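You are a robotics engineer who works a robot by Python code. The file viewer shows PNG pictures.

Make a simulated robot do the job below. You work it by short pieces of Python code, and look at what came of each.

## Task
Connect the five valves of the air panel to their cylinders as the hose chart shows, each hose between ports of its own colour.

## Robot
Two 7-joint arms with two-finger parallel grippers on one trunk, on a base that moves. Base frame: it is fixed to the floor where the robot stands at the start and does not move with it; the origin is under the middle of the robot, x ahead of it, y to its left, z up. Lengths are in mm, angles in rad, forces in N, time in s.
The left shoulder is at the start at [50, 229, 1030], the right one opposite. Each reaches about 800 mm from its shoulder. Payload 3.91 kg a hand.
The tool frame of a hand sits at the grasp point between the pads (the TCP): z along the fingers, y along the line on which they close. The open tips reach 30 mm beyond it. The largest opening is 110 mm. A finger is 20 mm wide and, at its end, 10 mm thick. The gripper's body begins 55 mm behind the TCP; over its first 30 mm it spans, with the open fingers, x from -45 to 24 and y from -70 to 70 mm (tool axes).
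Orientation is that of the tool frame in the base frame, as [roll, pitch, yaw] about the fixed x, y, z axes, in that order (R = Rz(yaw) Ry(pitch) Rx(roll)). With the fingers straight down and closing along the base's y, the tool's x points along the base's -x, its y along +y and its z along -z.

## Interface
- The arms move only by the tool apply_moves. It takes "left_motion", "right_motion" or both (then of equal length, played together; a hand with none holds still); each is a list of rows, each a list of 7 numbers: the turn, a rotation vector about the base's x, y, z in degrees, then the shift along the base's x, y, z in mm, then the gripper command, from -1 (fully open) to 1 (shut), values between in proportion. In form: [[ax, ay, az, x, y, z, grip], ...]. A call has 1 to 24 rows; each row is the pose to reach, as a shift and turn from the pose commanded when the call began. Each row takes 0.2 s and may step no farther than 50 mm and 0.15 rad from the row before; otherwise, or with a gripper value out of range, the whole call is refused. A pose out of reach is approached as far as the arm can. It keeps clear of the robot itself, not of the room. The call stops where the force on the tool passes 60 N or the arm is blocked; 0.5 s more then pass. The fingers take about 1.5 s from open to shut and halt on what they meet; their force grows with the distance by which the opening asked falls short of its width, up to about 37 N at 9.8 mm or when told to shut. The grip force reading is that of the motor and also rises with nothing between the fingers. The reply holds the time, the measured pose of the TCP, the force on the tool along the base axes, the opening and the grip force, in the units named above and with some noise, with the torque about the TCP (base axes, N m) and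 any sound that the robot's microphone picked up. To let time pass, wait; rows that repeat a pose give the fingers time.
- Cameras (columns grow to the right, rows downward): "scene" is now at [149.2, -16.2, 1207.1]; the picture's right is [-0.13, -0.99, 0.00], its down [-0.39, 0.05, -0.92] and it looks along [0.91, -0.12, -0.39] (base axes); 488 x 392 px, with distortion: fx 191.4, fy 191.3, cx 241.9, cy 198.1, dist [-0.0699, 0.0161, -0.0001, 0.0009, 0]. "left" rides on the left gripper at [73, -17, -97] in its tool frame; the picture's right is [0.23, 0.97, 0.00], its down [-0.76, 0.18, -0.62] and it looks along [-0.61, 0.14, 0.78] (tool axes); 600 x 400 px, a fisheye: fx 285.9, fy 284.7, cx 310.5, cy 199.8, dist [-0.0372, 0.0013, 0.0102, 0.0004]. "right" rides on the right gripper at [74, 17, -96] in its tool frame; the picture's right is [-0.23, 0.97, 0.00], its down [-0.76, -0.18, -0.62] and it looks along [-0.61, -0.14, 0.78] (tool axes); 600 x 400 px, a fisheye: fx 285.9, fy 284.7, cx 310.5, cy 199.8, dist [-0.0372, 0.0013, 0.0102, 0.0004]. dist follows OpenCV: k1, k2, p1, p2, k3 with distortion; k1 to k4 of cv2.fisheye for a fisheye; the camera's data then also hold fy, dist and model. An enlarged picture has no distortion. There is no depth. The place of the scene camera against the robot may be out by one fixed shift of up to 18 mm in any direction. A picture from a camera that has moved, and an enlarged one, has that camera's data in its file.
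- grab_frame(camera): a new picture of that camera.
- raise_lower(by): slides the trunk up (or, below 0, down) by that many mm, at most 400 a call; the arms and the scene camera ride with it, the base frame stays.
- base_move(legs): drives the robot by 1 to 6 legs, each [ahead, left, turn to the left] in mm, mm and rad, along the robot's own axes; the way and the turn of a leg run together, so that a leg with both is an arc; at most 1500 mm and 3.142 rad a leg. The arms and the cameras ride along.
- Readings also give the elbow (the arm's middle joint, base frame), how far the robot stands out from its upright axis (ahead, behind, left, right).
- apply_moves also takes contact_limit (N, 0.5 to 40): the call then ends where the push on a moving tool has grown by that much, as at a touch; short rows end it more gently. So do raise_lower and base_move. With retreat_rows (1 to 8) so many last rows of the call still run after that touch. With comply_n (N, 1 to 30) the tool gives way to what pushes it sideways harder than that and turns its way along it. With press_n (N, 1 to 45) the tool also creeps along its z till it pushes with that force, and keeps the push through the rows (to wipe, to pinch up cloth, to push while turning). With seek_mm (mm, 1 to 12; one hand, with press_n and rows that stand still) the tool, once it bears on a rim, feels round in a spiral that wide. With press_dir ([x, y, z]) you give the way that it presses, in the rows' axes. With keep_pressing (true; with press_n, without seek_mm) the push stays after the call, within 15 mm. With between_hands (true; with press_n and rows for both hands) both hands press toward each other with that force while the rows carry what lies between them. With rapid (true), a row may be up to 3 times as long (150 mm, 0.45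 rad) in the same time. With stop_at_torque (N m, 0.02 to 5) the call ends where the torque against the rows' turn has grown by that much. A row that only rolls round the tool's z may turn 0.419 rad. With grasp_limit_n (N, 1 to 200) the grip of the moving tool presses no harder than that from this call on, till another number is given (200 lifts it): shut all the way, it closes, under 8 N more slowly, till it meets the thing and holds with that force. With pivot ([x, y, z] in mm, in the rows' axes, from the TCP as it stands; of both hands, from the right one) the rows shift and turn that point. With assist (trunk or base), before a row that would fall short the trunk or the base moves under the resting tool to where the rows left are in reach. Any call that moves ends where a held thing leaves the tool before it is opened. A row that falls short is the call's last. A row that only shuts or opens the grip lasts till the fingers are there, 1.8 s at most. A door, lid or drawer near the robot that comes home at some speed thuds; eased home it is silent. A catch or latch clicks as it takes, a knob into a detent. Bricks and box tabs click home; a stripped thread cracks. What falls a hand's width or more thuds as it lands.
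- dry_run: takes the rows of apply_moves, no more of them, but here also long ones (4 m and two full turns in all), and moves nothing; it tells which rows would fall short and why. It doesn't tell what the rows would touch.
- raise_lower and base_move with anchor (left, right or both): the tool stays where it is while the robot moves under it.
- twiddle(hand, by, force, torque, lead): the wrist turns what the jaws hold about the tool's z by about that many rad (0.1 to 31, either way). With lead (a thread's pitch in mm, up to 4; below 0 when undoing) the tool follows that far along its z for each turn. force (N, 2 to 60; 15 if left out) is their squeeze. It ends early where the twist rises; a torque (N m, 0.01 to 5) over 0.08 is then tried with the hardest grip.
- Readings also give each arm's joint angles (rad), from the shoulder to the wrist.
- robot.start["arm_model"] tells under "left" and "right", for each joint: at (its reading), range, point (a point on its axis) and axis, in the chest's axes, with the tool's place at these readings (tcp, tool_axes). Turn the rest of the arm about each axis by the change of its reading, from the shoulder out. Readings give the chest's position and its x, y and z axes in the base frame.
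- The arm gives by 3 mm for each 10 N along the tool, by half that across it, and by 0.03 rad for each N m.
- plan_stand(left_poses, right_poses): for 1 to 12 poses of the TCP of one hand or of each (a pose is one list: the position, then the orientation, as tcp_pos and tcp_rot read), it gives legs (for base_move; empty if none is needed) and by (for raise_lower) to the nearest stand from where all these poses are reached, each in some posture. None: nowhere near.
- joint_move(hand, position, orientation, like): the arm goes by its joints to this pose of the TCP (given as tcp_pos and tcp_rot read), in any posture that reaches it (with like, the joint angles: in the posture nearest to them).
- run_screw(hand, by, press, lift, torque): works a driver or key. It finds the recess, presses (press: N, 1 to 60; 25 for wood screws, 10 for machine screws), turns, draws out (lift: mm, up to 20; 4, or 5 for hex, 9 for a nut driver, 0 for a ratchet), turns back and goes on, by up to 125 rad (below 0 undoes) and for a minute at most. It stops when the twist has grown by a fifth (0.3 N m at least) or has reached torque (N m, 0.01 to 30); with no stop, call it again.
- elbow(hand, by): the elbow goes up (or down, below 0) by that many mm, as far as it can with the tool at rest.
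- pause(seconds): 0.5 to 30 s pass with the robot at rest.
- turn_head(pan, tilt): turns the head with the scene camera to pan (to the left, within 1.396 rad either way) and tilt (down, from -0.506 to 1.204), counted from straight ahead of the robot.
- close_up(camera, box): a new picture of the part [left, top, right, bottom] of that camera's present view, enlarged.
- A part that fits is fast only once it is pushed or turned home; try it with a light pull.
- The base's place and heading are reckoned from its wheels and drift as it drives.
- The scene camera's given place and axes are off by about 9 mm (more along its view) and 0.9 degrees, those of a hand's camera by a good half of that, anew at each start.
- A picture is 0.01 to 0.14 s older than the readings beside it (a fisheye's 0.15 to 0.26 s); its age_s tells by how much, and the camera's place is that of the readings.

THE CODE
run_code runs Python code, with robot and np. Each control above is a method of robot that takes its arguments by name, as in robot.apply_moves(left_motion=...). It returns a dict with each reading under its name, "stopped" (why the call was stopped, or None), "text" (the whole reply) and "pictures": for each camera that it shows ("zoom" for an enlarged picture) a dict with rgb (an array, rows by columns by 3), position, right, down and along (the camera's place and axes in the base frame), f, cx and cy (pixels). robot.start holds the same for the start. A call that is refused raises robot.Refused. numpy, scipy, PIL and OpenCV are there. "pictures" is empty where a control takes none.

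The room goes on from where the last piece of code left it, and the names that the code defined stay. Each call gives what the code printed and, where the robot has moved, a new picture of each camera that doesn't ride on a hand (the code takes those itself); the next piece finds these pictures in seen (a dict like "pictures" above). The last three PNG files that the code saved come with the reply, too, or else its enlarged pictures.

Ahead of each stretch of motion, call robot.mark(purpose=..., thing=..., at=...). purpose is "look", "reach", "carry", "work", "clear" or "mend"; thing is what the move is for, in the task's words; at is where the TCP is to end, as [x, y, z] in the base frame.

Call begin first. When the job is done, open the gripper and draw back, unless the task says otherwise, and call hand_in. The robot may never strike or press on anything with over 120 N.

Request:
begin()

```text
The code runs in /workdir/runs/start0.
clock: 0.0
left_tcp_pos: [443.5, 187.3, 1162.6]
left_tcp_rot: [3.14, 0.0, 3.141]
left_wrist_force: [-0.6, 0.3, -0.1]
left_torque: [0.02, 0.02, 0.03]
left_gripper_width: 109.8
left_grasp_force: 0.1
left_joint angles: [2.323, 0.552, -1.677, 1.299, 2.136, -2.011, 0.84]
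left_elbow: [249.2, 374.1, 1217.8]
right_tcp_pos: [329.5, -124.9, 1168.8]
right_tcp_rot: [3.141, 0.0, 3.14]
right_wrist_force: [-0.4, 0.0, -0.4]
right_torque: [-0.01, 0.02, -0.01]
right_gripper_width: 110.1
right_grasp_force: 0.1
right_joint angles: [2.321, 0.565, -1.415, 1.649, -0.827, 2.011, -1.829]
right_elbow: [250.7, -377.8, 1218.7]
trunk travel left (down, up): [-250.0, 253.0]
robot x, y, heading: [-0.0, -1.8, 0.005]
stands out: [491.0, 295.0, 441.0, 443.0]
chest position: [0.8, -0.9, 1029.7]
chest axes: [[1.0, 0.0, 0.0], [0.0, 1.0, 0.0], [0.0, 0.0, 1.0]]
head pan, tilt: [-0.134, 0.401]
at 0 s; pictures: scene
```

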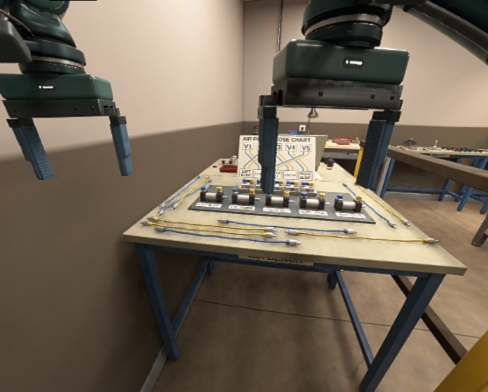

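```python
print(robot.start.keys())
print(robot.start['arm_model'])
p=robot.start['pictures']
for k,v in p.items():
    print(k,{a:b for a,b in v.items() if a!='rgb'})
from PIL import Image
def save(im,name):
    Image.fromarray(im).save(name)
z=robot.close_up(camera='scene',box=[130,120,450,260])
print(z['text'])
zz=z['pictures']['zoom'];print(zz['rgb'].shape,{a:b for a,b in zz.items() if a!='rgb'})
save(zz['rgb'],'a.png')
for c in ['left','right']:
    r=robot.grab_frame(camera=c)
    save(r['pictures'][c]['rgb'],c+'.png')
    print({a:b for a,b in r['pictures'][c].items() if a!='rgb'})
```

```text
dict_keys(['stopped', 'text', 'clock', 'left_tcp_pos', 'left_tcp_rot', 'left_wrist_force', 'left_torque', 'left_gripper_width', 'left_grasp_force', 'left_joint angles', 'left_elbow', 'right_tcp_pos', 'right_tcp_rot', 'right_wrist_force', 'right_torque', 'right_gripper_width', 'right_grasp_force', 'right_joint angles', 'right_elbow', 'trunk travel left (down, up)', 'robot x, y, heading', 'stands out', 'chest position', 'chest axes', 'head pan, tilt', 'pictures', 'arm_model'])
{'left': {'at': [2.32234, 0.55222, -1.67656, 1.298, 2.13576, -2.0101, 0.84003], 'range': [[-1.15192, 2.96706], [-0.40143, 2.56563], [-2.56563, 2.56563], [0.03491, 2.51327], [-2.86234, 2.86234], [-2.00713, 2.00713], [-3.00197, 3.00197]], 'point': [[50.0, 164.6, 0.0], [50.0, 229.0, 0.0], [107.9, 277.8, 54.1], [251.9, 374.7, 185.8], [319.4, 324.6, 236.3], [442.7, 187.1, 323.0], [442.7, 187.1, 268.0]], 'axis': [[0.0, -1.0, 0.0], [-0.6827, 0.0, 0.7307], [-0.6221, -0.5245, -0.5813], [0.6385, 0.0899, -0.7644], [-0.604, 0.674, -0.4253], [-0.7447, -0.6674, -0.0001], [-0.0001, 0.0, 1.0]], 'slides': [False, False, False, False, False, False, False], 'tcp': [442.7, 187.1, 133.0], 'tool_axes': [[-1.0, 0.0, -0.0001],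 [0.0, 1.0, 0.0], [0.0001, 0.0, -1.0]]}, 'right': {'at': [2.32076, 0.56479, -1.41494, 1.65003, -0.82798, 2.00992, -1.82876], 'range': [[-1.15192, 2.96706], [-0.40143, 2.56563], [-2.56563, 2.56563], [0.03491, 2.51327], [-2.86234, 2.86234], [-2.00713, 2.00713], [-3.00197, 3.00197]], 'point': [[50.0, -164.6, 0.0], [50.0, -229.0, 0.0], [107.5, -278.8, 53.5], [247.2, -378.2, 188.0], [282.2, -303.7, 241.2], [329.4, -125.3, 328.3], [329.4, -125.2, 273.3]], 'axis': [[0.0, -1.0, 0.0], [0.6816, 0.0, -0.7318], [0.6181, -0.5352, 0.5757], [-0.7341, -0.1311, 0.6663], [0.2313, 0.8742, 0.4269], [-0.9667, 0.2557, 0.0002], [0.0003, 0.0019, -1.0]], 'slides': [False, False, False, False, False, False, False], 'tcp': [329.5, -125.0, 138.3], 'tool_axes': [[-1.0, 0.0006, -0.0003], [0.0006, 1.0, 0.0019], [0.0003, 0.0019, -1.0]]}}
scene {'position': array([ 149.2,  -16.2, 1207.1]), 'right': array([-0.1342, -0.991 ,  0.    ]), 'down': array([-0.3878,  0.0525, -0.9203]), 'along': array([ 0.9119, -0.1235, -0.3913]), 'f': 191.4, 'cx': 241.9, 'cy': 198.1, 'fy': 191.3, 'dist': array([-0.0699,  0.0161, -0.0001,  0.0009,  0.    ]), 'model': 'radial', 'age_s': 0.028}
right {'position': array([ 256.5, -108.9, 1265.7]), 'right': array([0.2278, 0.9737, 0.0027]), 'down': array([ 0.761 , -0.1798,  0.6233]), 'along': array([ 0.6074, -0.14  , -0.782 ]), 'f': 285.9, 'cx': 310.5, 'cy': 199.8, 'fy': 284.7, 'dist': array([-0.0372,  0.0013,  0.0102,  0.0004]), 'model': 'fisheye', 'age_s': 0.228}
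left {'position': array([ 370.4,  170.1, 1260.3]), 'right': array([-2.284e-01,  9.735e-01,  6.000e-04]), 'down': array([0.7627, 0.1786, 0.6218]), 'along': array([ 0.6052,  0.1425, -0.7832]), 'f': 285.9, 'cx': 310.5, 'cy': 199.8, 'fy': 284.7, 'dist': array([-0.0372,  0.0013,  0.0102,  0.0004]), 'model': 'fisheye', 'age_s': 0.25}
1.44 times; it has an f, cx and cy of its own
(392, 488, 3) {'position': array([ 149.2,  -16.2, 1207.1]), 'right': array([-0.1342, -0.991 ,  0.    ]), 'down': array([-0.3878,  0.0525, -0.9203]), 'along': array([ 0.9119, -0.1235, -0.3913]), 'f': 275.7, 'cx': 166.9, 'cy': 208.3, 'age_s': 0.028}
{'position': array([ 370.4,  170.1, 1260.3]), 'right': array([-2.284e-01,  9.735e-01,  6.000e-04]), 'down': array([0.7627, 0.1786, 0.6218]), 'along': array([ 0.6052,  0.1425, -0.7832]), 'f': 285.9, 'cx': 310.5, 'cy': 199.8, 'fy': 284.7, 'dist': array([-0.0372,  0.0013,  0.0102,  0.0004]), 'model': 'fisheye', 'age_s': 0.25}
{'position': array([ 256.5, -108.9, 1265.7]), 'right': array([0.2278, 0.9737, 0.0027]), 'down': array([ 0.761 , -0.1798,  0.6233]), 'along': array([ 0.6074, -0.14  , -0.782 ]), 'f': 285.9, 'cx': 310.5, 'cy': 199.8, 'fy': 284.7, 'dist': array([-0.0372,  0.0013,  0.0102,  0.0004]), 'model': 'fisheye', 'age_s': 0.228}
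at 0 s; pictures: a.png, left.png, right.png
```

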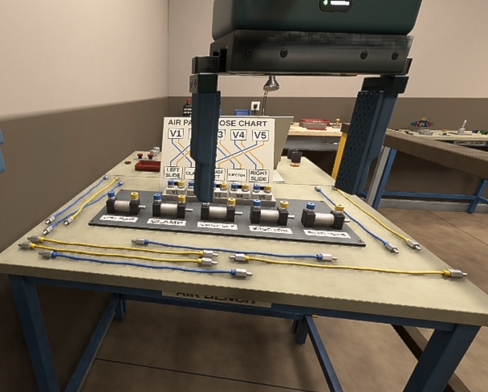

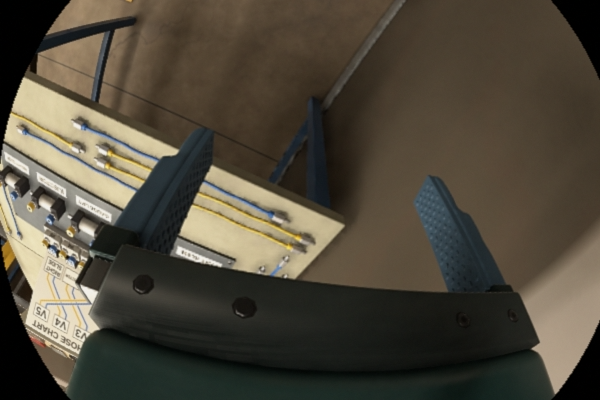

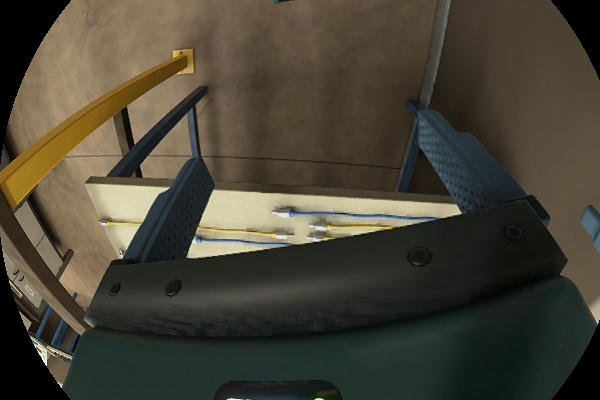

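```python
def zoom(cam,box,name,scale=2):
    z=robot.close_up(camera=cam,box=box)
    zz=z['pictures']['zoom']
    im=Image.fromarray(zz['rgb'])
    im=im.resize((im.width*scale,im.height*scale),Image.LANCZOS)
    im.save(name)
    return zz
z1=zoom('scene',[232,128,322,198],'a.png')
z2=zoom('scene',[180,170,280,240],'b.png')
z3=zoom('scene',[280,170,380,240],'c.png')
```

```text
at 0 s; pictures: a.png, b.png, c.png
```

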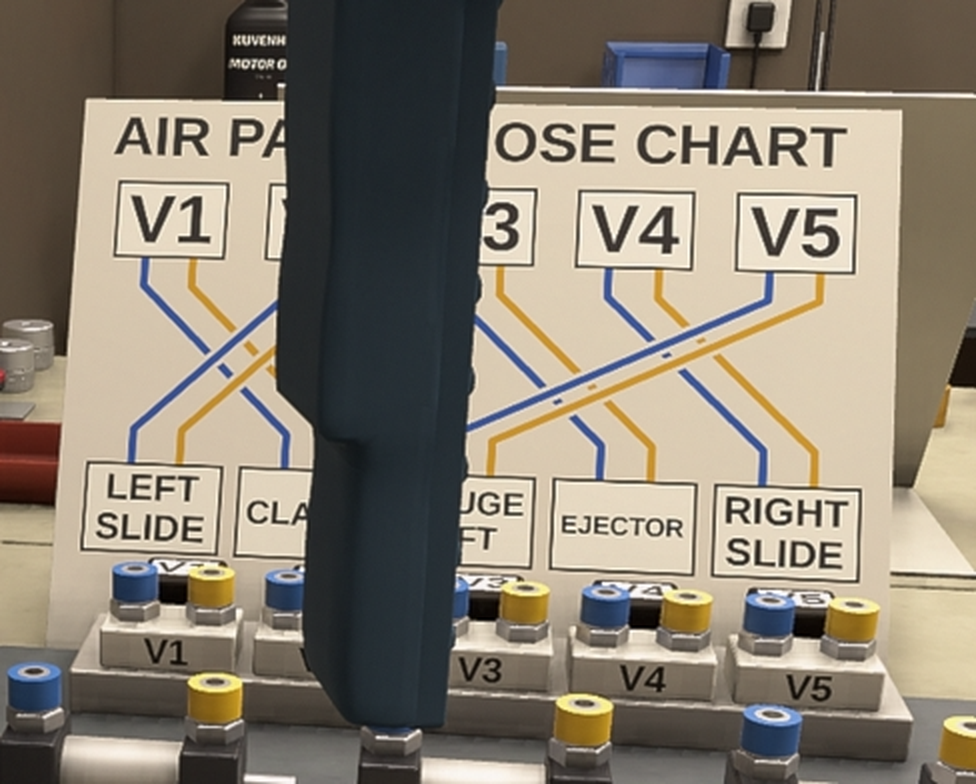

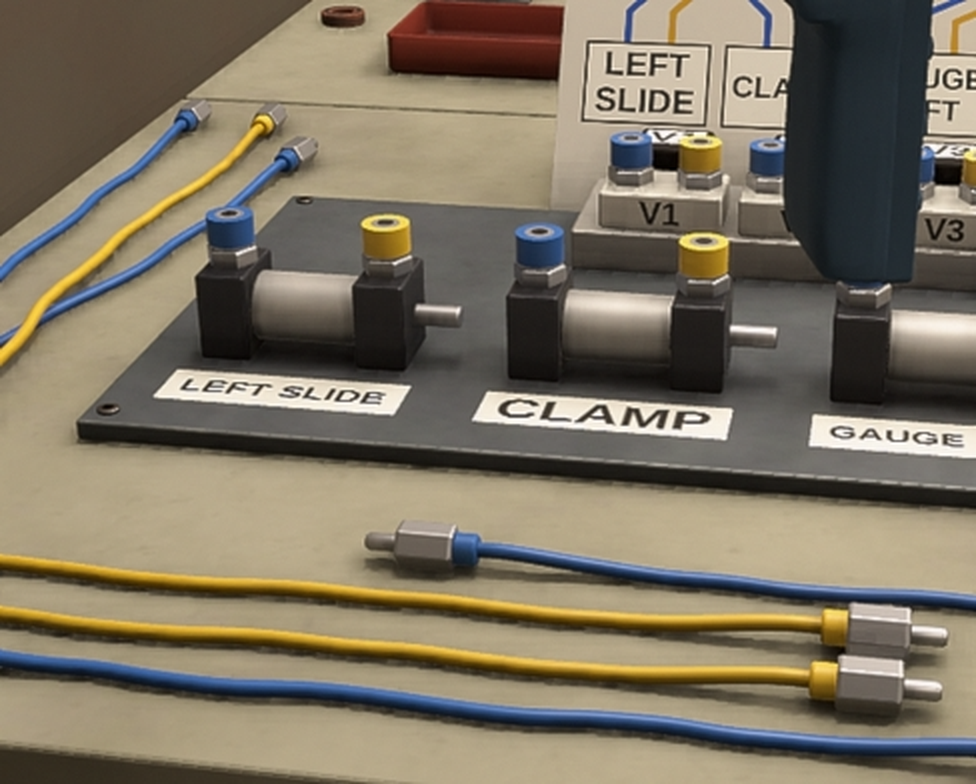

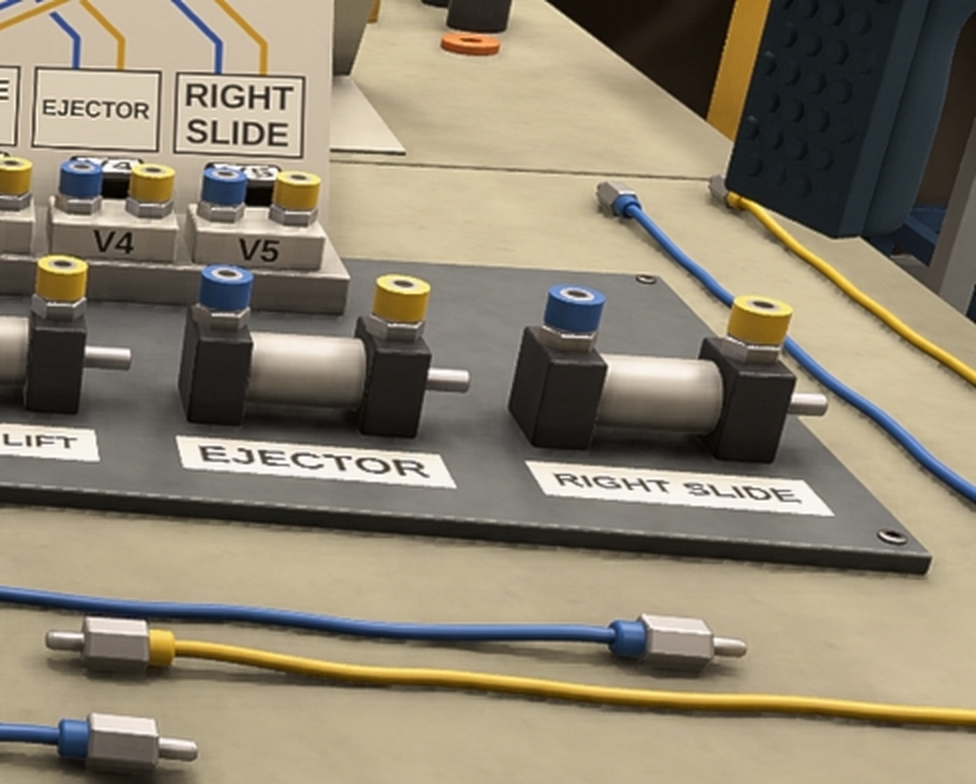

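```python
import cv2
from scipy.spatial.transform import Rotation as Rot
from scipy.optimize import least_squares
np.set_printoptions(precision=2,suppress=True,linewidth=160)
def camR(c): return np.array([c['right'],c['down'],c['along']]).T
def ray(c,u,v):
    fx=c['f'];fy=c.get('fy',fx)
    K=np.array([[fx,0,c['cx']],[0,fy,c['cy']],[0,0,1.]])
    m=c.get('model')
    pt=np.array([[[u,v]]],float)
    if m=='fisheye': n=cv2.fisheye.undistortPoints(pt,K,np.array(c['dist'],float))[0,0]
    elif m=='radial': n=cv2.undistortPointsIter(pt,K,np.array(c['dist'],float),None,None,(3,100,1e-9))[0,0]
    else: n=np.array([(u-c['cx'])/fx,(v-c['cy'])/fy])
    d=camR(c)@np.array([n[0],n[1],1.]);return d/np.linalg.norm(d)
def proj(c,P):
    P=np.atleast_2d(np.array(P,float));q=(P-c['position'])@camR(c)
    fx=c['f'];fy=c.get('fy',fx);m=c.get('model')
    if m=='fisheye':
        r=np.hypot(q[:,0],q[:,1]);th=np.arctan2(r,q[:,2]);k=c['dist']
        td=th*(1+k[0]*th**2+k[1]*th**4+k[2]*th**6+k[3]*th**8)
        x=q[:,0]/r*td;y=q[:,1]/r*td
    else:
        x=q[:,0]/q[:,2];y=q[:,1]/q[:,2]
        if m=='radial':
            k=c['dist'];r2=x*x+y*y;s=1+k[0]*r2+k[1]*r2**2+k[4]*r2**3
            x,y=x*s+2*k[2]*x*y+k[3]*(r2+2*x*x),y*s+k[2]*(r2+2*y*y)+2*k[3]*x*y
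    return np.stack([fx*x+c['cx'],fy*y+c['cy']],1)
def tri(obs):
    A=np.zeros((3,3));b=np.zeros(3)
    for c,u,v in obs:
        d=ray(c,u,v);M=np.eye(3)-np.outer(d,d);A+=M;b+=M@c['position']
    P=np.linalg.solve(A,b)
    return P,[np.linalg.norm(np.cross(P-c['position'],ray(c,u,v))) for c,u,v in obs]
def onz(c,u,v,z):
    d=ray(c,u,v);return c['position']+d*(z-c['position'][2])/d[2]
S0=robot.start['pictures']['scene'];L0=robot.start['pictures']['left'];R0=robot.start['pictures']['right']
zl=zoom('left',[0,90,150,250],'a.png')
zr=zoom('right',[190,170,370,270],'b.png')
zs=zoom('scene',[120,170,220,260],'c.png')
print(zl['rgb'].shape,zr['rgb'].shape)
```

```text
(600, 600, 3) (600, 600, 3)
at 0 s; pictures: a.png, b.png, c.png
```

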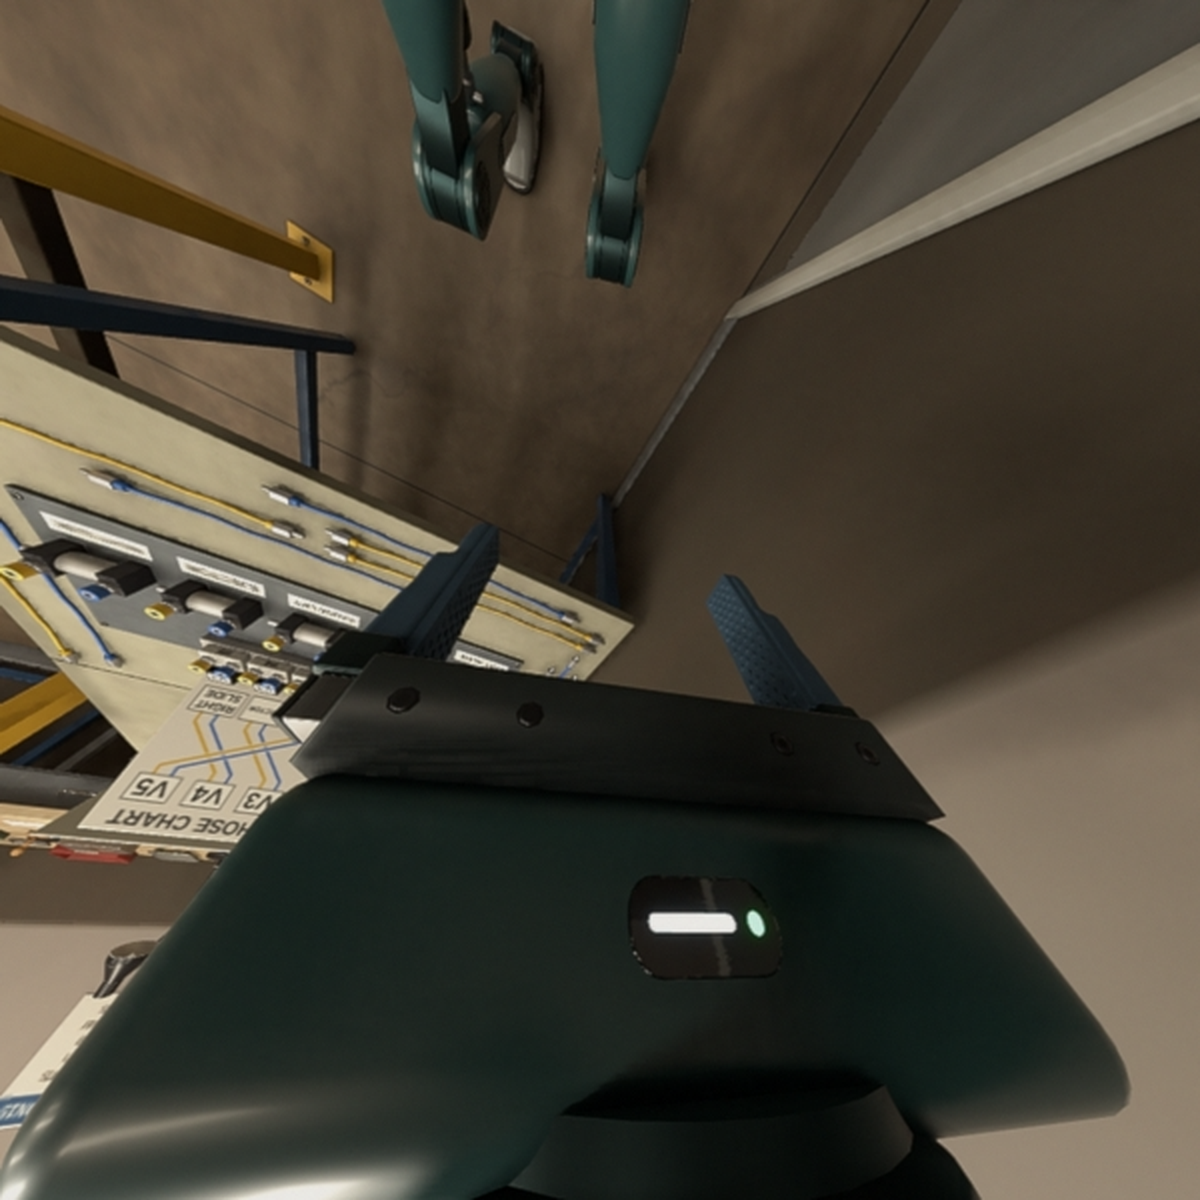

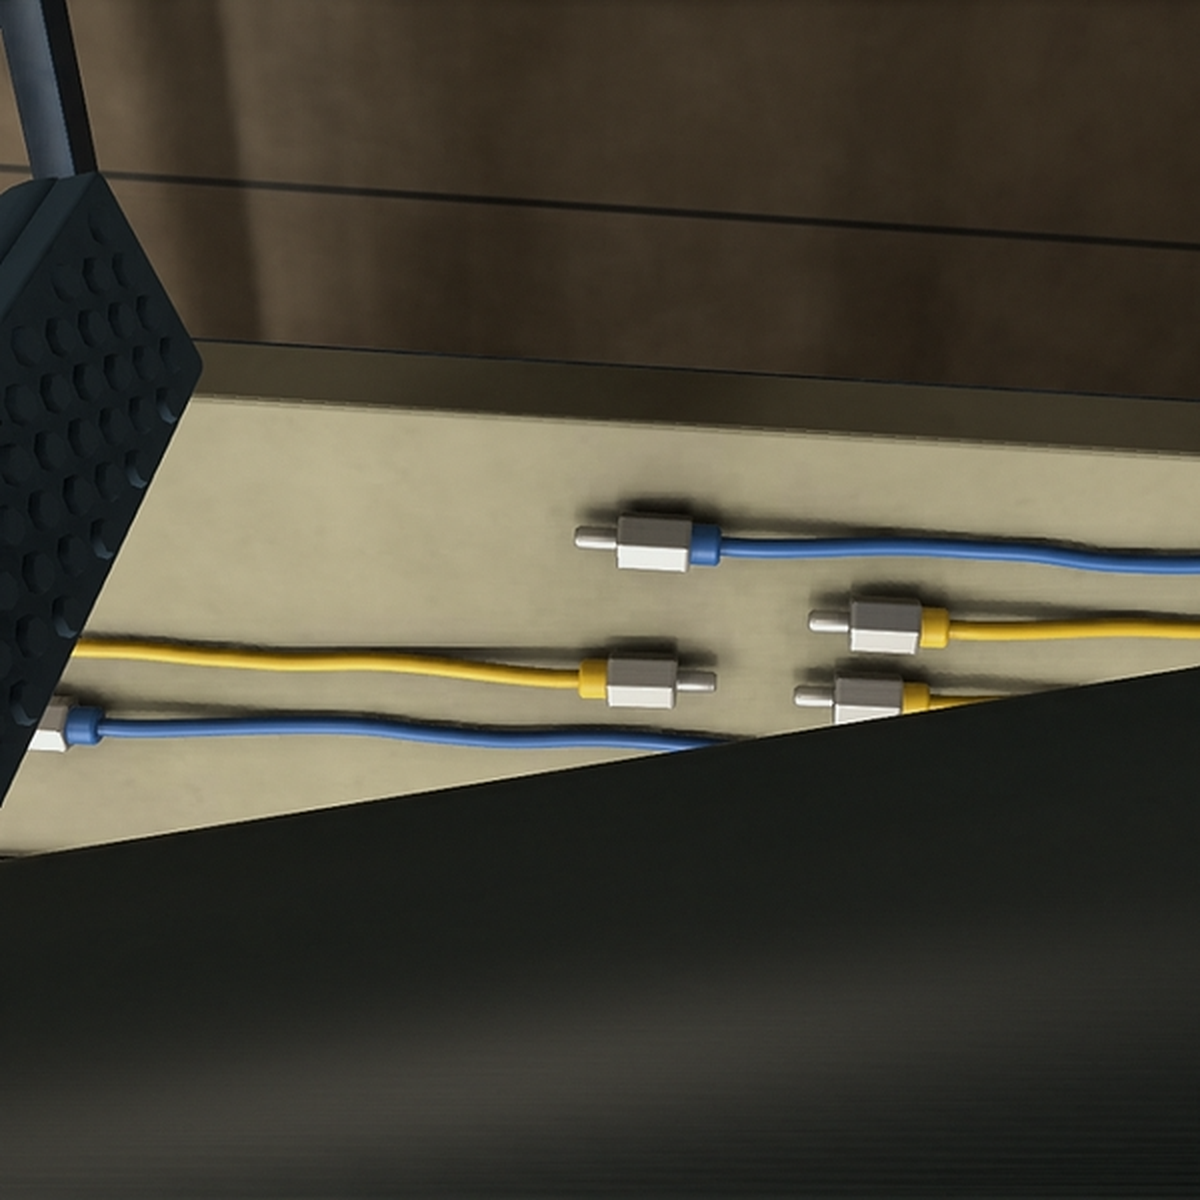

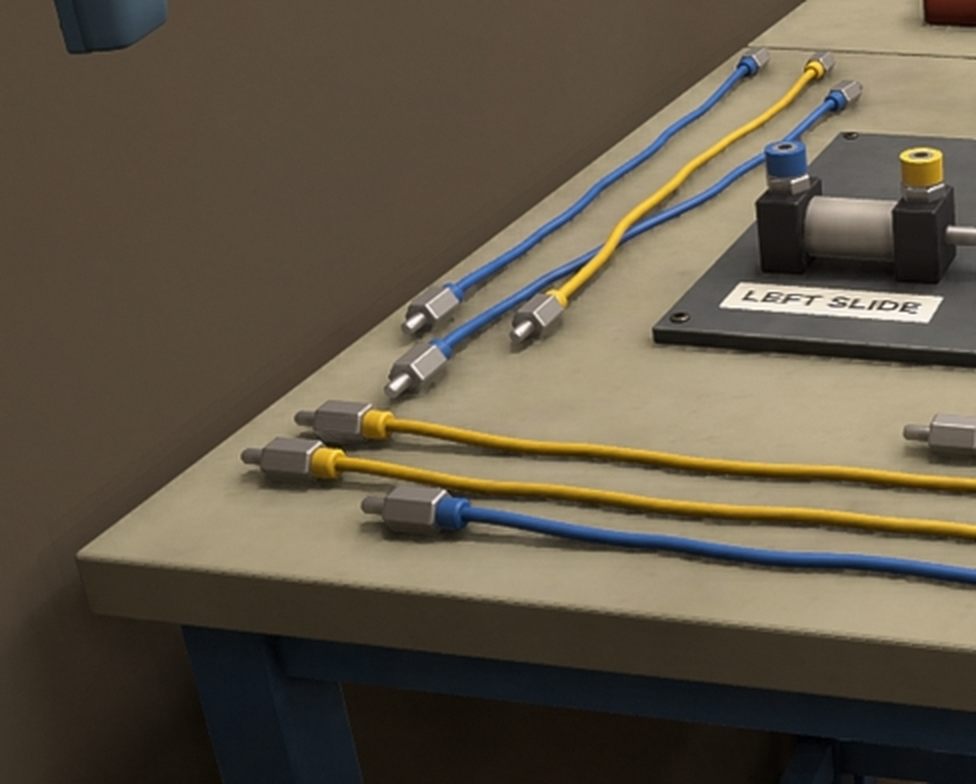

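```python
def h(u,v): return (u/2-0.25,v/2-0.25)
print(tri([(z3,*h(197,750)),(zr,*h(575,537)),(zl,*h(263,488))]))
print(tri([(z3,*h(47,639)),(zr,*h(716,682)),(zl,*h(304,535))]))
print(tri([(z2,*h(947,635)),(zr,*h(795,697))]))
print(tri([(z2,*h(942,689)),(zr,*h(808,620))]))
print('corner',tri([(zs,*h(78,556)),(zl,*h(634,627))]))
print('RS blue',tri([(z3,*h(575,294)),(zl,*h(91,594))]))
print('EJ blue',tri([(z3,*h(226,273)),(zl,*h(218,631))]))
print('EJ yel',tri([(z3,*h(402,284)),(zl,*h(154,612))]))
print('V5 yel',tri([(z3,*h(297,177)),(zl,*h(197,668))]))
zs2=zoom('scene',[330,170,480,290],'a.png')
```

```text
(array([ 593.1 , -259.58,  855.68]), [np.float64(4.45088982545158), np.float64(5.713345860217253), np.float64(2.205449346104754)])
(array([ 660.58, -232.93,  856.95]), [np.float64(4.176717428467151), np.float64(4.280365256917535), np.float64(0.5767282044536414)])
(array([ 671.91, -209.13,  857.83]), [np.float64(3.829492773960542), np.float64(3.82949277396048)])
(array([ 635.18, -195.83,  861.65]), [np.float64(3.9576954485516738), np.float64(3.957695448551823)])
corner (array([762.55, 334.53, 826.87]), [np.float64(2.755751703545082), np.float64(2.755751703545138)])
RS blue (array([ 778.62, -493.04,  932.34]), [np.float64(3.5432412893849143), np.float64(3.5432412893850906)])
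EJ blue (array([ 829.06, -363.74,  928.99]), [np.float64(3.5976475591417314), np.float64(3.59764755914165)])
EJ yel (array([ 797.46, -426.84,  933.29]), [np.float64(3.9229030349238143), np.float64(3.9229030349236993)])
V5 yel (array([ 944.85, -453.35,  931.31]), [np.float64(4.075452544781977), np.float64(4.075452544782169)])
at 0 s; pictures: a.png
```

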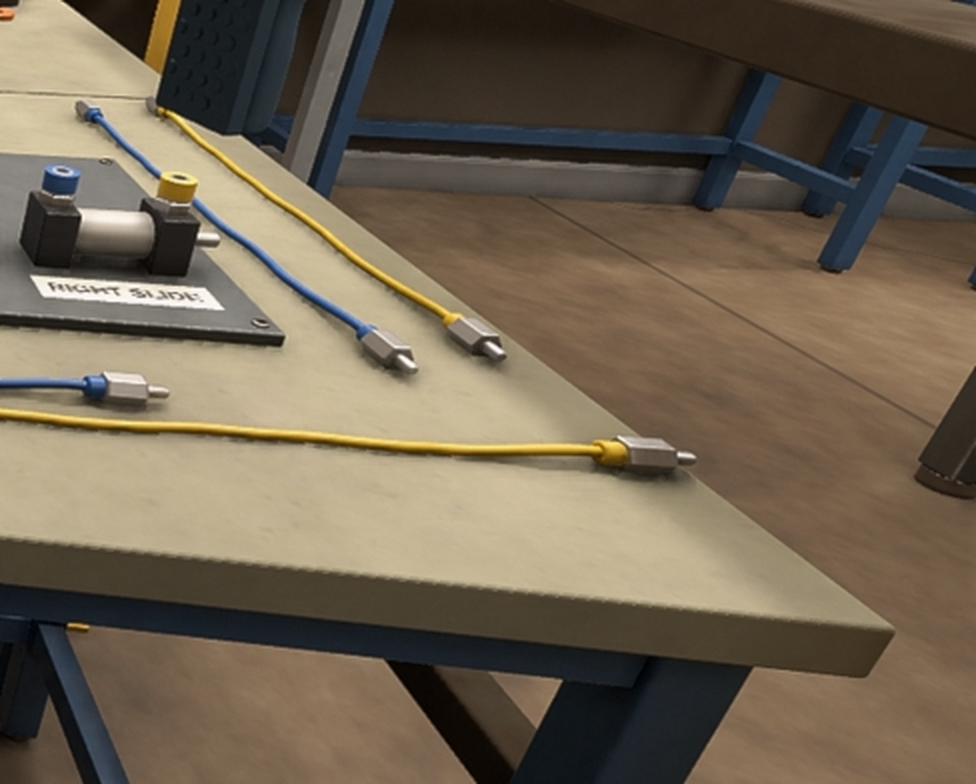

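```python
cl=onz(zs,*h(78,556),850);cr=onz(zs2,*h(893,630),850)
print(cl,cr,np.linalg.norm(cl-cr));e=(cl-cr)/np.linalg.norm(cl-cr);ang=np.arctan2(-e[0],e[1]);print(ang)
mid=(cl+cr)/2;ex=np.array([e[1],-e[0],0])
def T(P): return np.array([(P-mid)@ex,(P-mid)@e,P[2]])
print('mid',mid)
for n,c,u,v,z in [('plate FL',z2,78,423,858),('plate FR',z3,930,555,858),('plate BL',z2,293,196,858),('plate BR',z3,660,274,858),
 ('LSb',z2,229,214,928),('LSy',z2,386,222,928),('CLb',z2,540,231,928),('CLy',z2,704,241,928),('GLy',z3,62,263,928),('EJb',z3,226,273,928),('EJy',z3,402,284,928),('RSb',z3,575,294,928),('RSy',z3,762,304,928),
 ('V1b',z1,135,568,928),('V1y',z1,212,572,928),('V2b',z1,288,576,928),('V3y',z1,525,589,928),('V4b',z1,605,593,928),('V4y',z1,687,596,928),('V5b',z1,769,600,928),('V5y',z1,854,605,928),
 ('chartBL',z2,553,208,850),
 ('b1 L',zs,361,505,858),('b1 R',z3,197,750,858),('y1 L',zs,242,456,858),('y1 R',z2,942,689,858),('y2 L',zs,295,417,858),('y2 R',z2,947,635,858),
 ('y3 L',z3,47,639,858),('y3 R',zs2,696,458,858),('b2 L',z2,365,540,858),('b2 R',z3,746,648,858),
 ('b3 n',zs,407,327,858),('b3 f',zs,765,52,858),('b4 n',zs,390,391,858),('b4 f',zs,858,86,858),('y4 n',zs,516,338,858),('y4 f',zs,830,56,858),
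 ('b5 n',zs2,412,369,858),('b5 f',zs2,78,103,858),('y5 n',zs2,502,356,858),('y5 f',zs2,148,99,858),('seam',zs,750,47,850)]:
    print(n,T(onz(c,*h(u,v),z)))
print('robot',T(np.array([0,0,0.])))
full=zoom('scene',[0,0,488,392],'a.png')
```

```text
[727.67 311.69 850.  ] [ 428.79 -659.69  850.  ] 1016.3182681918156
-0.2984953071778424
mid [ 578.23 -174.    850.  ]
plate FL [210.26 364.01 858.  ]
plate FR [ 211.52 -365.3   858.  ]
plate BL [510.74 367.15 858.  ]
plate BR [ 511.95 -367.73  858.  ]
LSb [288.44 318.98 928.  ]
LSy [289.71 246.69 928.  ]
CLb [289.5  177.13 928.  ]
CLy [288.77 104.94 928.  ]
GLy [289.3 -36.3 928. ]
EJb [ 288.58 -105.3   928.  ]
EJy [ 287.5  -177.14  928.  ]
RSb [ 287.43 -245.92  928.  ]
RSy [ 288.3  -318.52  928.  ]
V1b [430.67 158.38 928.  ]
V1y [430.36 122.82 928.  ]
V2b [429.98  88.12 928.  ]
V3y [428.05 -17.43 928.  ]
V4b [427.98 -52.19 928.  ]
V4y [429.51 -87.54 928.  ]
V5b [ 429.57 -122.41  928.  ]
V5y [ 428.41 -157.93  928.  ]
chartBL [537.07 219.86 850.  ]
b1 L [ 40.23 412.17 858.  ]
b1 R [ 38.79 -72.9  858.  ]
y1 L [ 67.15 484.3  858.  ]
y1 R [ 68.87  -0.76 858.  ]
y2 L [101.42 483.17 858.  ]
y2 R [102.2   -2.53 858.  ]
y3 L [ 96.62 -28.09 858.  ]
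y3 R [ 110.59 -511.96  858.  ]
b2 L [133.09 214.45 858.  ]
b2 R [ 130.85 -270.06  858.  ]
b3 n [192.97 485.17 858.  ]
b3 f [681.67 483.78 858.  ]
b4 n [130.49 455.53 858.  ]
b4 f [609.74 386.58 858.  ]
y4 n [190.39 425.97 858.  ]
y4 f [679.43 430.96 858.  ]
b5 n [ 180.82 -419.15  858.  ]
b5 f [ 665.03 -384.6   858.  ]
y5 n [ 205.42 -480.22  858.  ]
y5 f [ 689.53 -456.86  858.  ]
seam [719.27 511.13 850.  ]
robot [-603.83   -3.74    0.  ]
at 0 s; pictures: a.png
```

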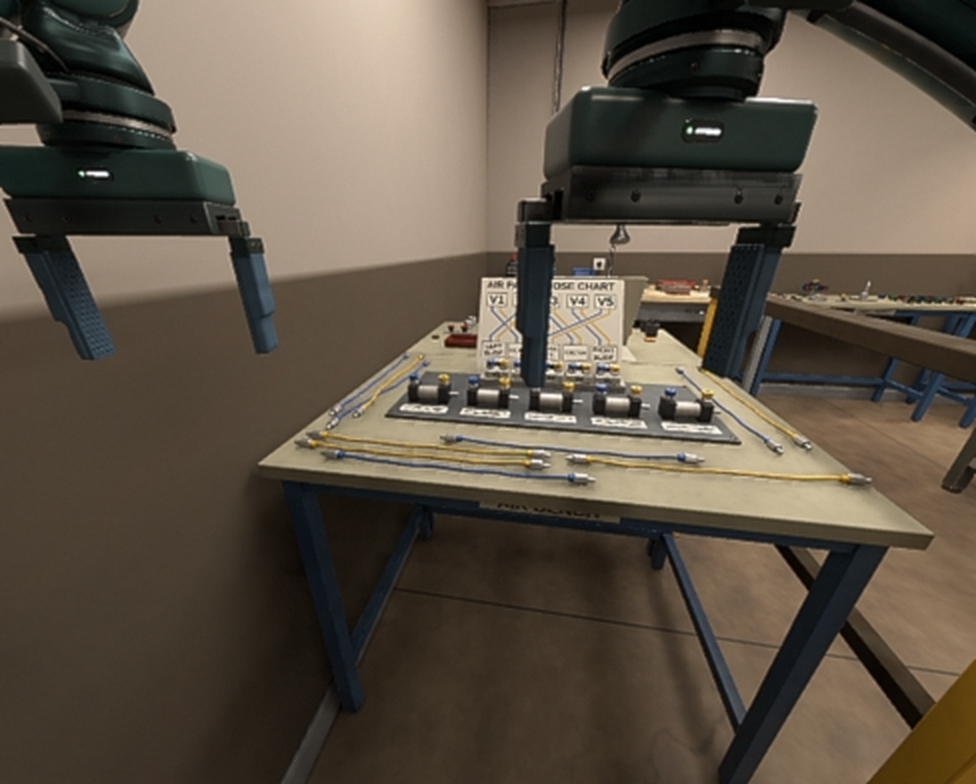

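```python
for n,c,u,v,z in [('wallfloor',full,305,783,0),('wallfloor2',full,340,715,0),('legFL',full,352,712,0),('legFR',full,735,783,0),('wall L',zl,735,318,0),('wall L2',zl,618,505,0),('post foot',zl,320,265,0),('legFR',zl,352,347,0),('legFL',zl,607,497,0),('foot',zl,520,192,0),('knee R',zl,455,235,450),('knee L',zl,612,287,450)]:
    print(n,T(onz(c,*h(u,v),z)),onz(c,*h(u,v),z))
print('post',T(onz(R0,187,62,0)))
a=zoom('right',[0,0,600,400],'a.png')
print({k:v for k,v in a.items() if k!='rgb'})
b=zoom('left',[0,0,600,400],'b.png')
```

```text
wallfloor [-109.    529.71    0.  ] [629.82 364.34   0.  ]
wallfloor2 [ 30.51 518.53   0.  ] [759.87 312.63   0.  ]
legFL [ 42.39 488.98   0.  ] [762.54 280.89   0.  ]
legFR [  62.09 -504.82    0.  ] [ 489.11 -674.75    0.  ]
wall L [-647.36  564.68    0.  ] [125.56 556.09   0.  ]
wall L2 [ 47.83 565.76   0.  ] [790.32 352.68   0.  ]
post foot [-108.93 -575.82    0.  ] [ 304.77 -692.32    0.  ]
legFR [  48.48 -489.25    0.  ] [ 480.69 -655.87    0.  ]
legFL [ 42.33 504.21   0.  ] [766.96 295.47   0.  ]
foot [-527.72 -111.81    0.  ] [  40.96 -125.67    0.  ]
knee R [-342.74  -61.93  450.  ] [ 232.42 -132.4   450.  ]
knee L [-432.35  217.84  450.  ] [229.06 161.36 450.  ]
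post [ -97.98 -585.15    0.  ]
{'position': array([ 256.5, -108.9, 1265.7]), 'right': array([0.23, 0.97, 0.  ]), 'down': array([ 0.76, -0.18,  0.62]), 'along': array([ 0.61, -0.14, -0.78]), 'f': 139.9, 'cx': 299.8, 'cy': 299.8, 'age_s': 0.228}
at 0 s; pictures: a.png, b.png
```

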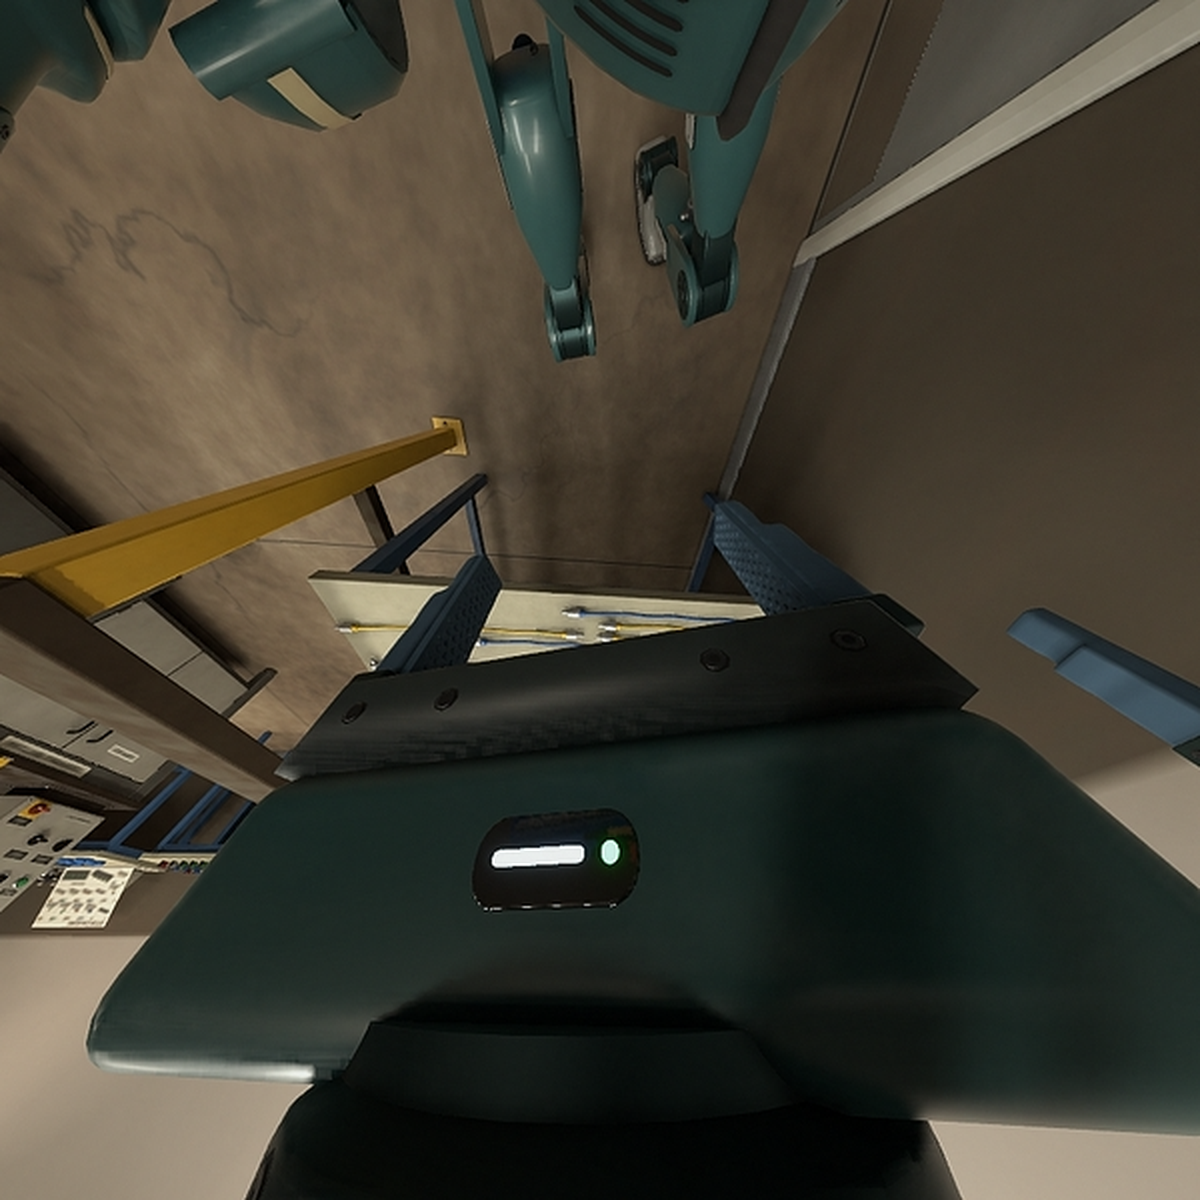

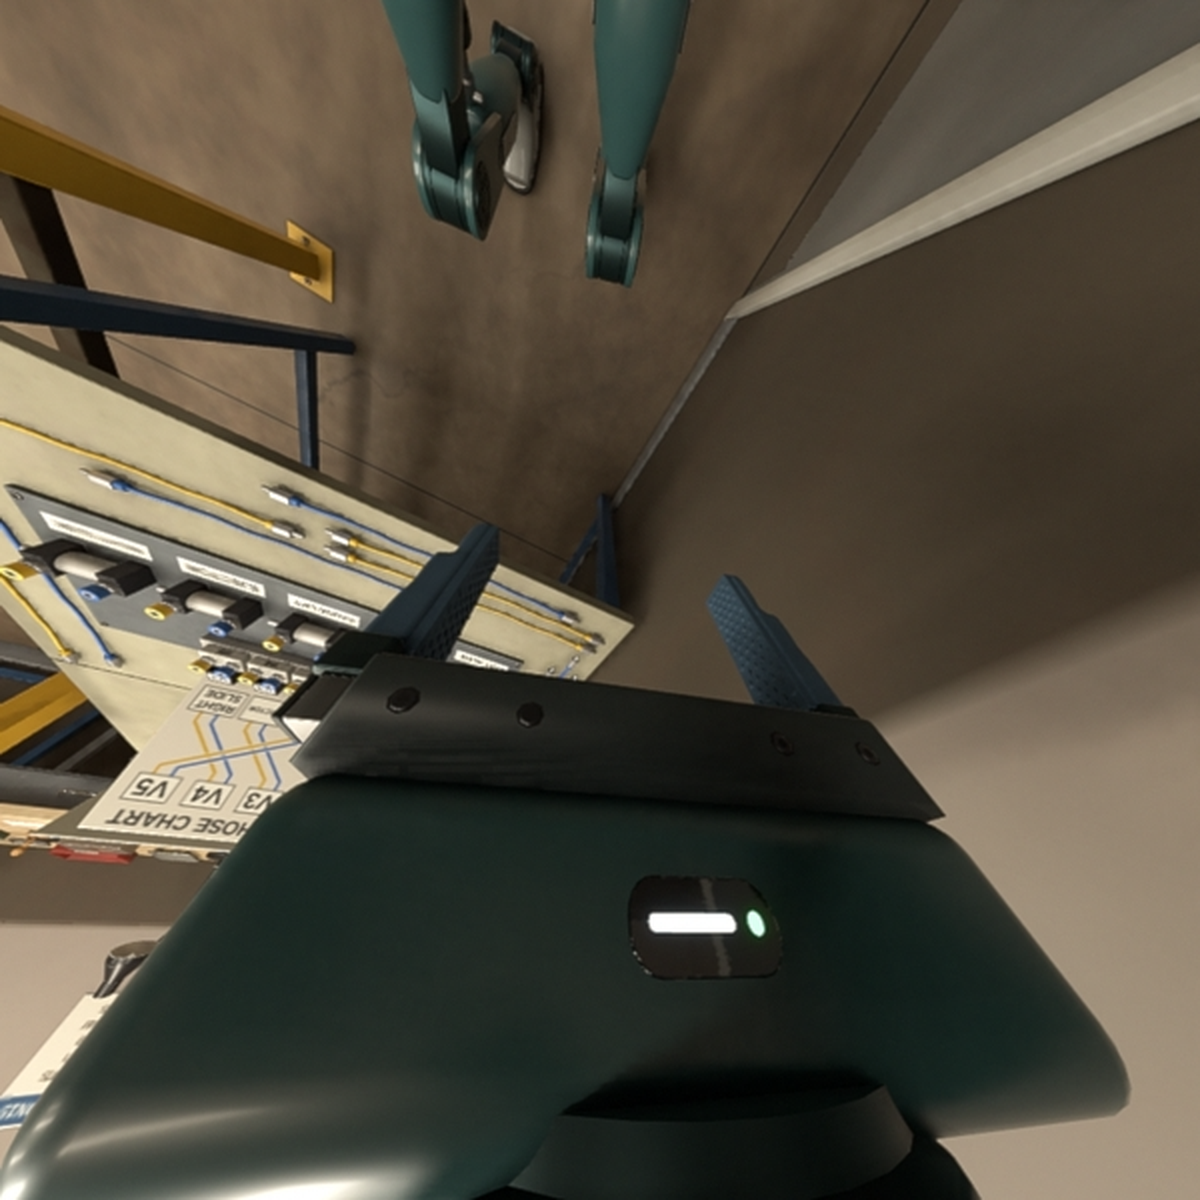

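```python
AM=robot.start['arm_model']
def rodr(a,t):
    K=np.array([[0,-a[2],a[1]],[a[2],0,-a[0]],[-a[1],a[0],0]]);return np.eye(3)+np.sin(t)*K+(1-np.cos(t))*K@K
ARM={}
for s in AM:
    m=AM[s];ax=np.array(m['axis']);ax/=np.linalg.norm(ax,axis=1)[:,None]
    U,_,Vt=np.linalg.svd(np.array(m['tool_axes']).T)
    ARM[s]=dict(at=np.array(m['at']),rng=np.array(m['range']),pt=np.array(m['point']),ax=ax,tcp=np.array(m['tcp']),R=U@Vt)
def fk(s,q):
    m=ARM[s];R=np.eye(3);t=np.zeros(3);pts=[];axs=[]
    for i in range(7):
        p=R@m['pt'][i]+t;a=R@m['ax'][i];pts.append(p);axs.append(a)
        Q=rodr(a,q[i]-m['at'][i]);R=Q@R;t=Q@(t-p)+p
    return R@m['tcp']+t,R@m['R'],np.array(pts),np.array(axs)
def ik(s,p,R,q0,it=60,qpref=None):
    q=np.array(q0,float);rng=ARM[s]['rng']
    for k in range(it):
        pp,RR,pts,axs=fk(s,q)
        e=np.r_[(p-pp)/200,Rot.from_matrix(R@RR.T).as_rotvec()]
        J=np.vstack([np.cross(axs,pp-pts).T/200,axs.T])
        if np.linalg.norm(e)<1e-3 and (qpref is None or k>5):break
        w=np.ones(7)
        for _ in range(3):
            Jw=J*w;Ji=Jw.T@np.linalg.inv(Jw@Jw.T+1e-3*np.eye(6));dq=w*(Ji@e)
            if qpref is not None: dq+=w*((np.eye(7)-Ji@Jw)@(0.1*(qpref-q)))
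            bad=((q<=rng[:,0]+1e-6)&(dq<0))|((q>=rng[:,1]-1e-6)&(dq>0))
            if not bad.any():break
            w[bad]=0
        n=np.abs(dq).max()
        if n>0.3:dq*=0.3/n
        q=np.clip(q+dq,rng[:,0],rng[:,1])
    pp,RR,pts,axs=fk(s,q)
    return q,np.linalg.norm(p-pp),np.linalg.norm(Rot.from_matrix(R@RR.T).as_rotvec()),pts
Z=np.array([0,0,1.]);D=np.pi/180
def uv(deg): return np.array([np.cos(deg*D),np.sin(deg*D),0])
def Rpick(phi,a=45):
    d=uv(phi);z=np.sin(a*D)*d-np.cos(a*D)*Z;x=np.cos(a*D)*d+np.sin(a*D)*Z;return np.array([x,np.cross(z,x),z]).T
def Rins(psi,a=45):
    u=uv(psi);z=np.cos(a*D)*u-np.sin(a*D)*Z;x=-np.sin(a*D)*u-np.cos(a*D)*Z;return np.array([x,np.cross(z,x),z]).T
G=np.array([-5,0,23.])
rs=np.random.RandomState(0)
def sols(s,g,R,X,Zs,Y=0,n=14):
    p=np.array(g)-R@G-np.array([X,Y,Zs]);out=[]
    rng=ARM[s]['rng']
    for i in range(n):
        q0=rng[:,0]+(rng[:,1]-rng[:,0])*(0.15+0.7*rs.rand(7))
        q,ep,er,pts=ik(s,p,R,q0,it=40)
        if ep<1 and er<0.01: out.append((q,pts[3]+[X,Y,Zs]))
    return out
tests=[('left','b1L',(40,380,860),Rpick(90)),('left','y1L',(67,450,860),Rpick(90)),('right','b1R',(40,-40,860),Rpick(-90)),('right','y1R',(68,32,860),Rpick(-90)),('left','y3L',(97,-60,860),Rpick(90)),('right','y3R',(110,-480,860),Rpick(-90)),
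('left','b3n',(225,485,860),Rpick(180)),('right','y5n',(238,-480,860),Rpick(180)),('left','far',(480,440,860),Rpick(10)),
('left','V4y',(430,-87,945),Rins(-80)),('left','V4y60',(430,-87,945),Rins(-60)),('left','V1b',(430,158,945),Rins(-80)),('right','V5b',(430,-122,945),Rins(80)),('right','V1b',(430,158,945),Rins(70)),('right','RSy',(289,-318,945),Rins(10)),('left','GLy',(289,-36,945),Rins(-20))]
for X,Zs in [(-200,1150),(-200,1230),(-170,1200)]:
    print('---',X,Zs)
    for s,n,g,R in tests:
        o=sols(s,g,R,X,Zs)
        w=np.array(g)-R@G-R[:,2]*190-np.array([X+50,229 if s=='left' else -229,Zs])
        if o:
            b=min(o,key=lambda t:abs(t[0][5]))
            print(s,n,len(o),'d',int(np.linalg.norm(w)),b[0],b[1].round())
        else: print(s,n,'none d',int(np.linalg.norm(w)))
r=robot.dry_run(left_motion=[[0,0,0,0,50,-50,0]]);print(r)
```

```text
--- -200 1150
left b1L 10 d 233 [-0.21 -0.4   0.18  2.49  2.06  1.67  0.82] [-192.  113.  865.]
left y1L 9 d 266 [ 0.06 -0.39  0.54  2.37  2.19  1.54  0.6 ] [-116.  119.  861.]
right b1R 3 d 409 [ 1.43 -0.16 -1.92  1.81  1.7  -2.01  0.48] [ 149. -160. 1099.]
right y1R none d 482
left y3L none d 519
right y3R 11 d 311 [ 1.99 -0.27  2.57  2.21  0.83 -0.21  0.73] [ 133. -157. 1257.]
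left b3n 7 d 597 [1.54 0.26 2.39 0.56 0.39 1.78 2.52] [ 145.  322. 1126.]
right y5n 10 d 606 [1.48 0.31 2.45 0.39 0.37 1.87 2.58] [ 139. -336. 1109.]
left far 11 d 536 [ 1.79  0.72 -2.57  1.13 -1.85  0.26  1.09] [  88.  425. 1185.]
left V4y 7 d 579 [ 1.5   0.09 -1.65  0.77  2.2  -0.91 -0.96] [ 160.  238. 1125.]
left V4y60 9 d 538 [ 1.94 -0.06 -2.56  1.12  0.21  0.34  2.05] [ 144.  200. 1245.]
left V1b 12 d 562 [ 1.36  0.6  -1.33  0.94 -1.06  1.22  1.93] [ 113.  387. 1098.]
right V5b 10 d 558 [ 1.71  0.5  -2.11  0.97 -0.37  0.96  1.74] [ 129. -363. 1177.]
right V1b 6 d 583 [ 1.65 -0.11 -2.08  0.74 -0.58  0.64  2.36] [ 156. -177. 1165.]
right RSy 13 d 315 [-0.57  2.54 -0.13  2.19  2.86  0.38 -0.48] [   3. -407. 1354.]
left GLy 5 d 367 [ 0.99  0.28 -1.19  1.98  0.4  -1.57  1.02] [107. 297. 989.]
--- -200 1230
left b1L 7 d 287 [-0.35 -0.39  0.22  2.29  2.15  1.48  1.07] [-230.  115.  952.]
left y1L 8 d 314 [-0.09 -0.39  0.54  2.19  2.26  1.36  0.84] [-160.  120.  939.]
right b1R 1 d 442 [ 1.2  -0.16 -2.    1.66  1.46 -1.99  0.41] [ 130. -162. 1114.]
right y1R 2 d 510 [ 1.27 -0.4  -2.05  1.3   1.56 -1.93  0.23] [ 113.  -91. 1138.]
left y3L none d 545
right y3R 13 d 353 [ 1.6  -0.4   2.43  2.04  0.12 -0.17  1.73] [ 141. -120. 1224.]
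left b3n none d 620
right y5n none d 629
left far 14 d 562 [ 1.38  0.76 -2.06  0.94  1.08 -0.31 -2.17] [  81.  429. 1175.]
left V4y 7 d 593 [ 1.59 -0.12 -2.57  0.63 -2.86 -0.76 -1.51] [ 157.  183. 1221.]
left V4y60 8 d 552 [ 1.69 -0.01 -2.42  1.02 -0.14  0.28  2.17] [ 159.  211. 1253.]
left V1b 11 d 575 [ 1.57  0.47 -2.22  0.82 -0.18  0.97  1.49] [ 134.  355. 1217.]
right V5b 12 d 571 [ 1.64  0.37 -2.42  0.85  0.05  0.9   1.44] [ 144. -328. 1235.]
right V1b 5 d 596 [ 1.57 -0.27 -2.56  0.58  0.17  0.58  1.94] [ 146. -135. 1214.]
right RSy 12 d 338 [-1.03  1.98  0.41  2.1  -2.86  0.53 -1.53] [ -27. -510. 1282.]
left GLy 7 d 388 [ 1.41  0.31 -1.86  1.9  -2.66  1.19 -1.57] [ 146.  306. 1176.]
--- -170 1200
left b1L 8 d 245 [-0.43 -0.39  0.19  2.45 -0.98 -1.53 -2.12] [-223.  114.  930.]
left y1L 10 d 273 [-0.15 -0.4   0.54  2.34  2.3   1.42  0.76] [-147.  118.  911.]
right b1R none d 416
right y1R none d 486
left y3L none d 521
right y3R 12 d 313 [ 1.72 -0.36  2.48  2.2   0.24 -0.28  1.53] [ 173. -130. 1227.]
left b3n 7 d 584 [1.54 0.28 2.57 0.72 0.24 1.59 2.56] [ 175.  324. 1174.]
right y5n 11 d 593 [1.5  0.28 2.57 0.61 0.26 1.66 2.58] [ 172. -326. 1161.]
left far 14 d 525 [ 1.71  0.76 -2.57  1.2  -2.4   0.24  1.61] [ 112.  435. 1215.]
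left V4y 8 d 558 [ 1.25  0.16 -1.33  0.97  1.75 -0.94 -0.81] [ 175.  260. 1108.]
left V4y60 10 d 518 [ 1.82  0.04 -2.41  1.25  2.82 -0.19 -0.74] [ 184.  228. 1262.]
left V1b 11 d 540 [ 1.82  0.49 -2.55  1.11  0.12  0.85  1.38] [ 154.  366. 1251.]
right V5b 11 d 536 [ 1.73  0.52 -2.31  1.13 -0.17  0.79  1.58] [ 155. -370. 1232.]
right V1b 8 d 563 [ 1.77 -0.21 -2.55  0.93  0.28  0.42  1.9 ] [ 178. -152. 1245.]
right RSy 14 d 301 [-0.68  2.11  0.03  2.24  0.12 -0.51  1.89] [  -4. -495. 1311.]
left GLy 12 d 355 [ 1.73  0.21 -2.09  2.03  0.61 -1.14  1.87] [ 185.  276. 1238.]
{'stopped': None, 'text': 'every row is in reach', 'every row is in reach': '', 'pictures': {}}
at 0 s; pictures: scene
```

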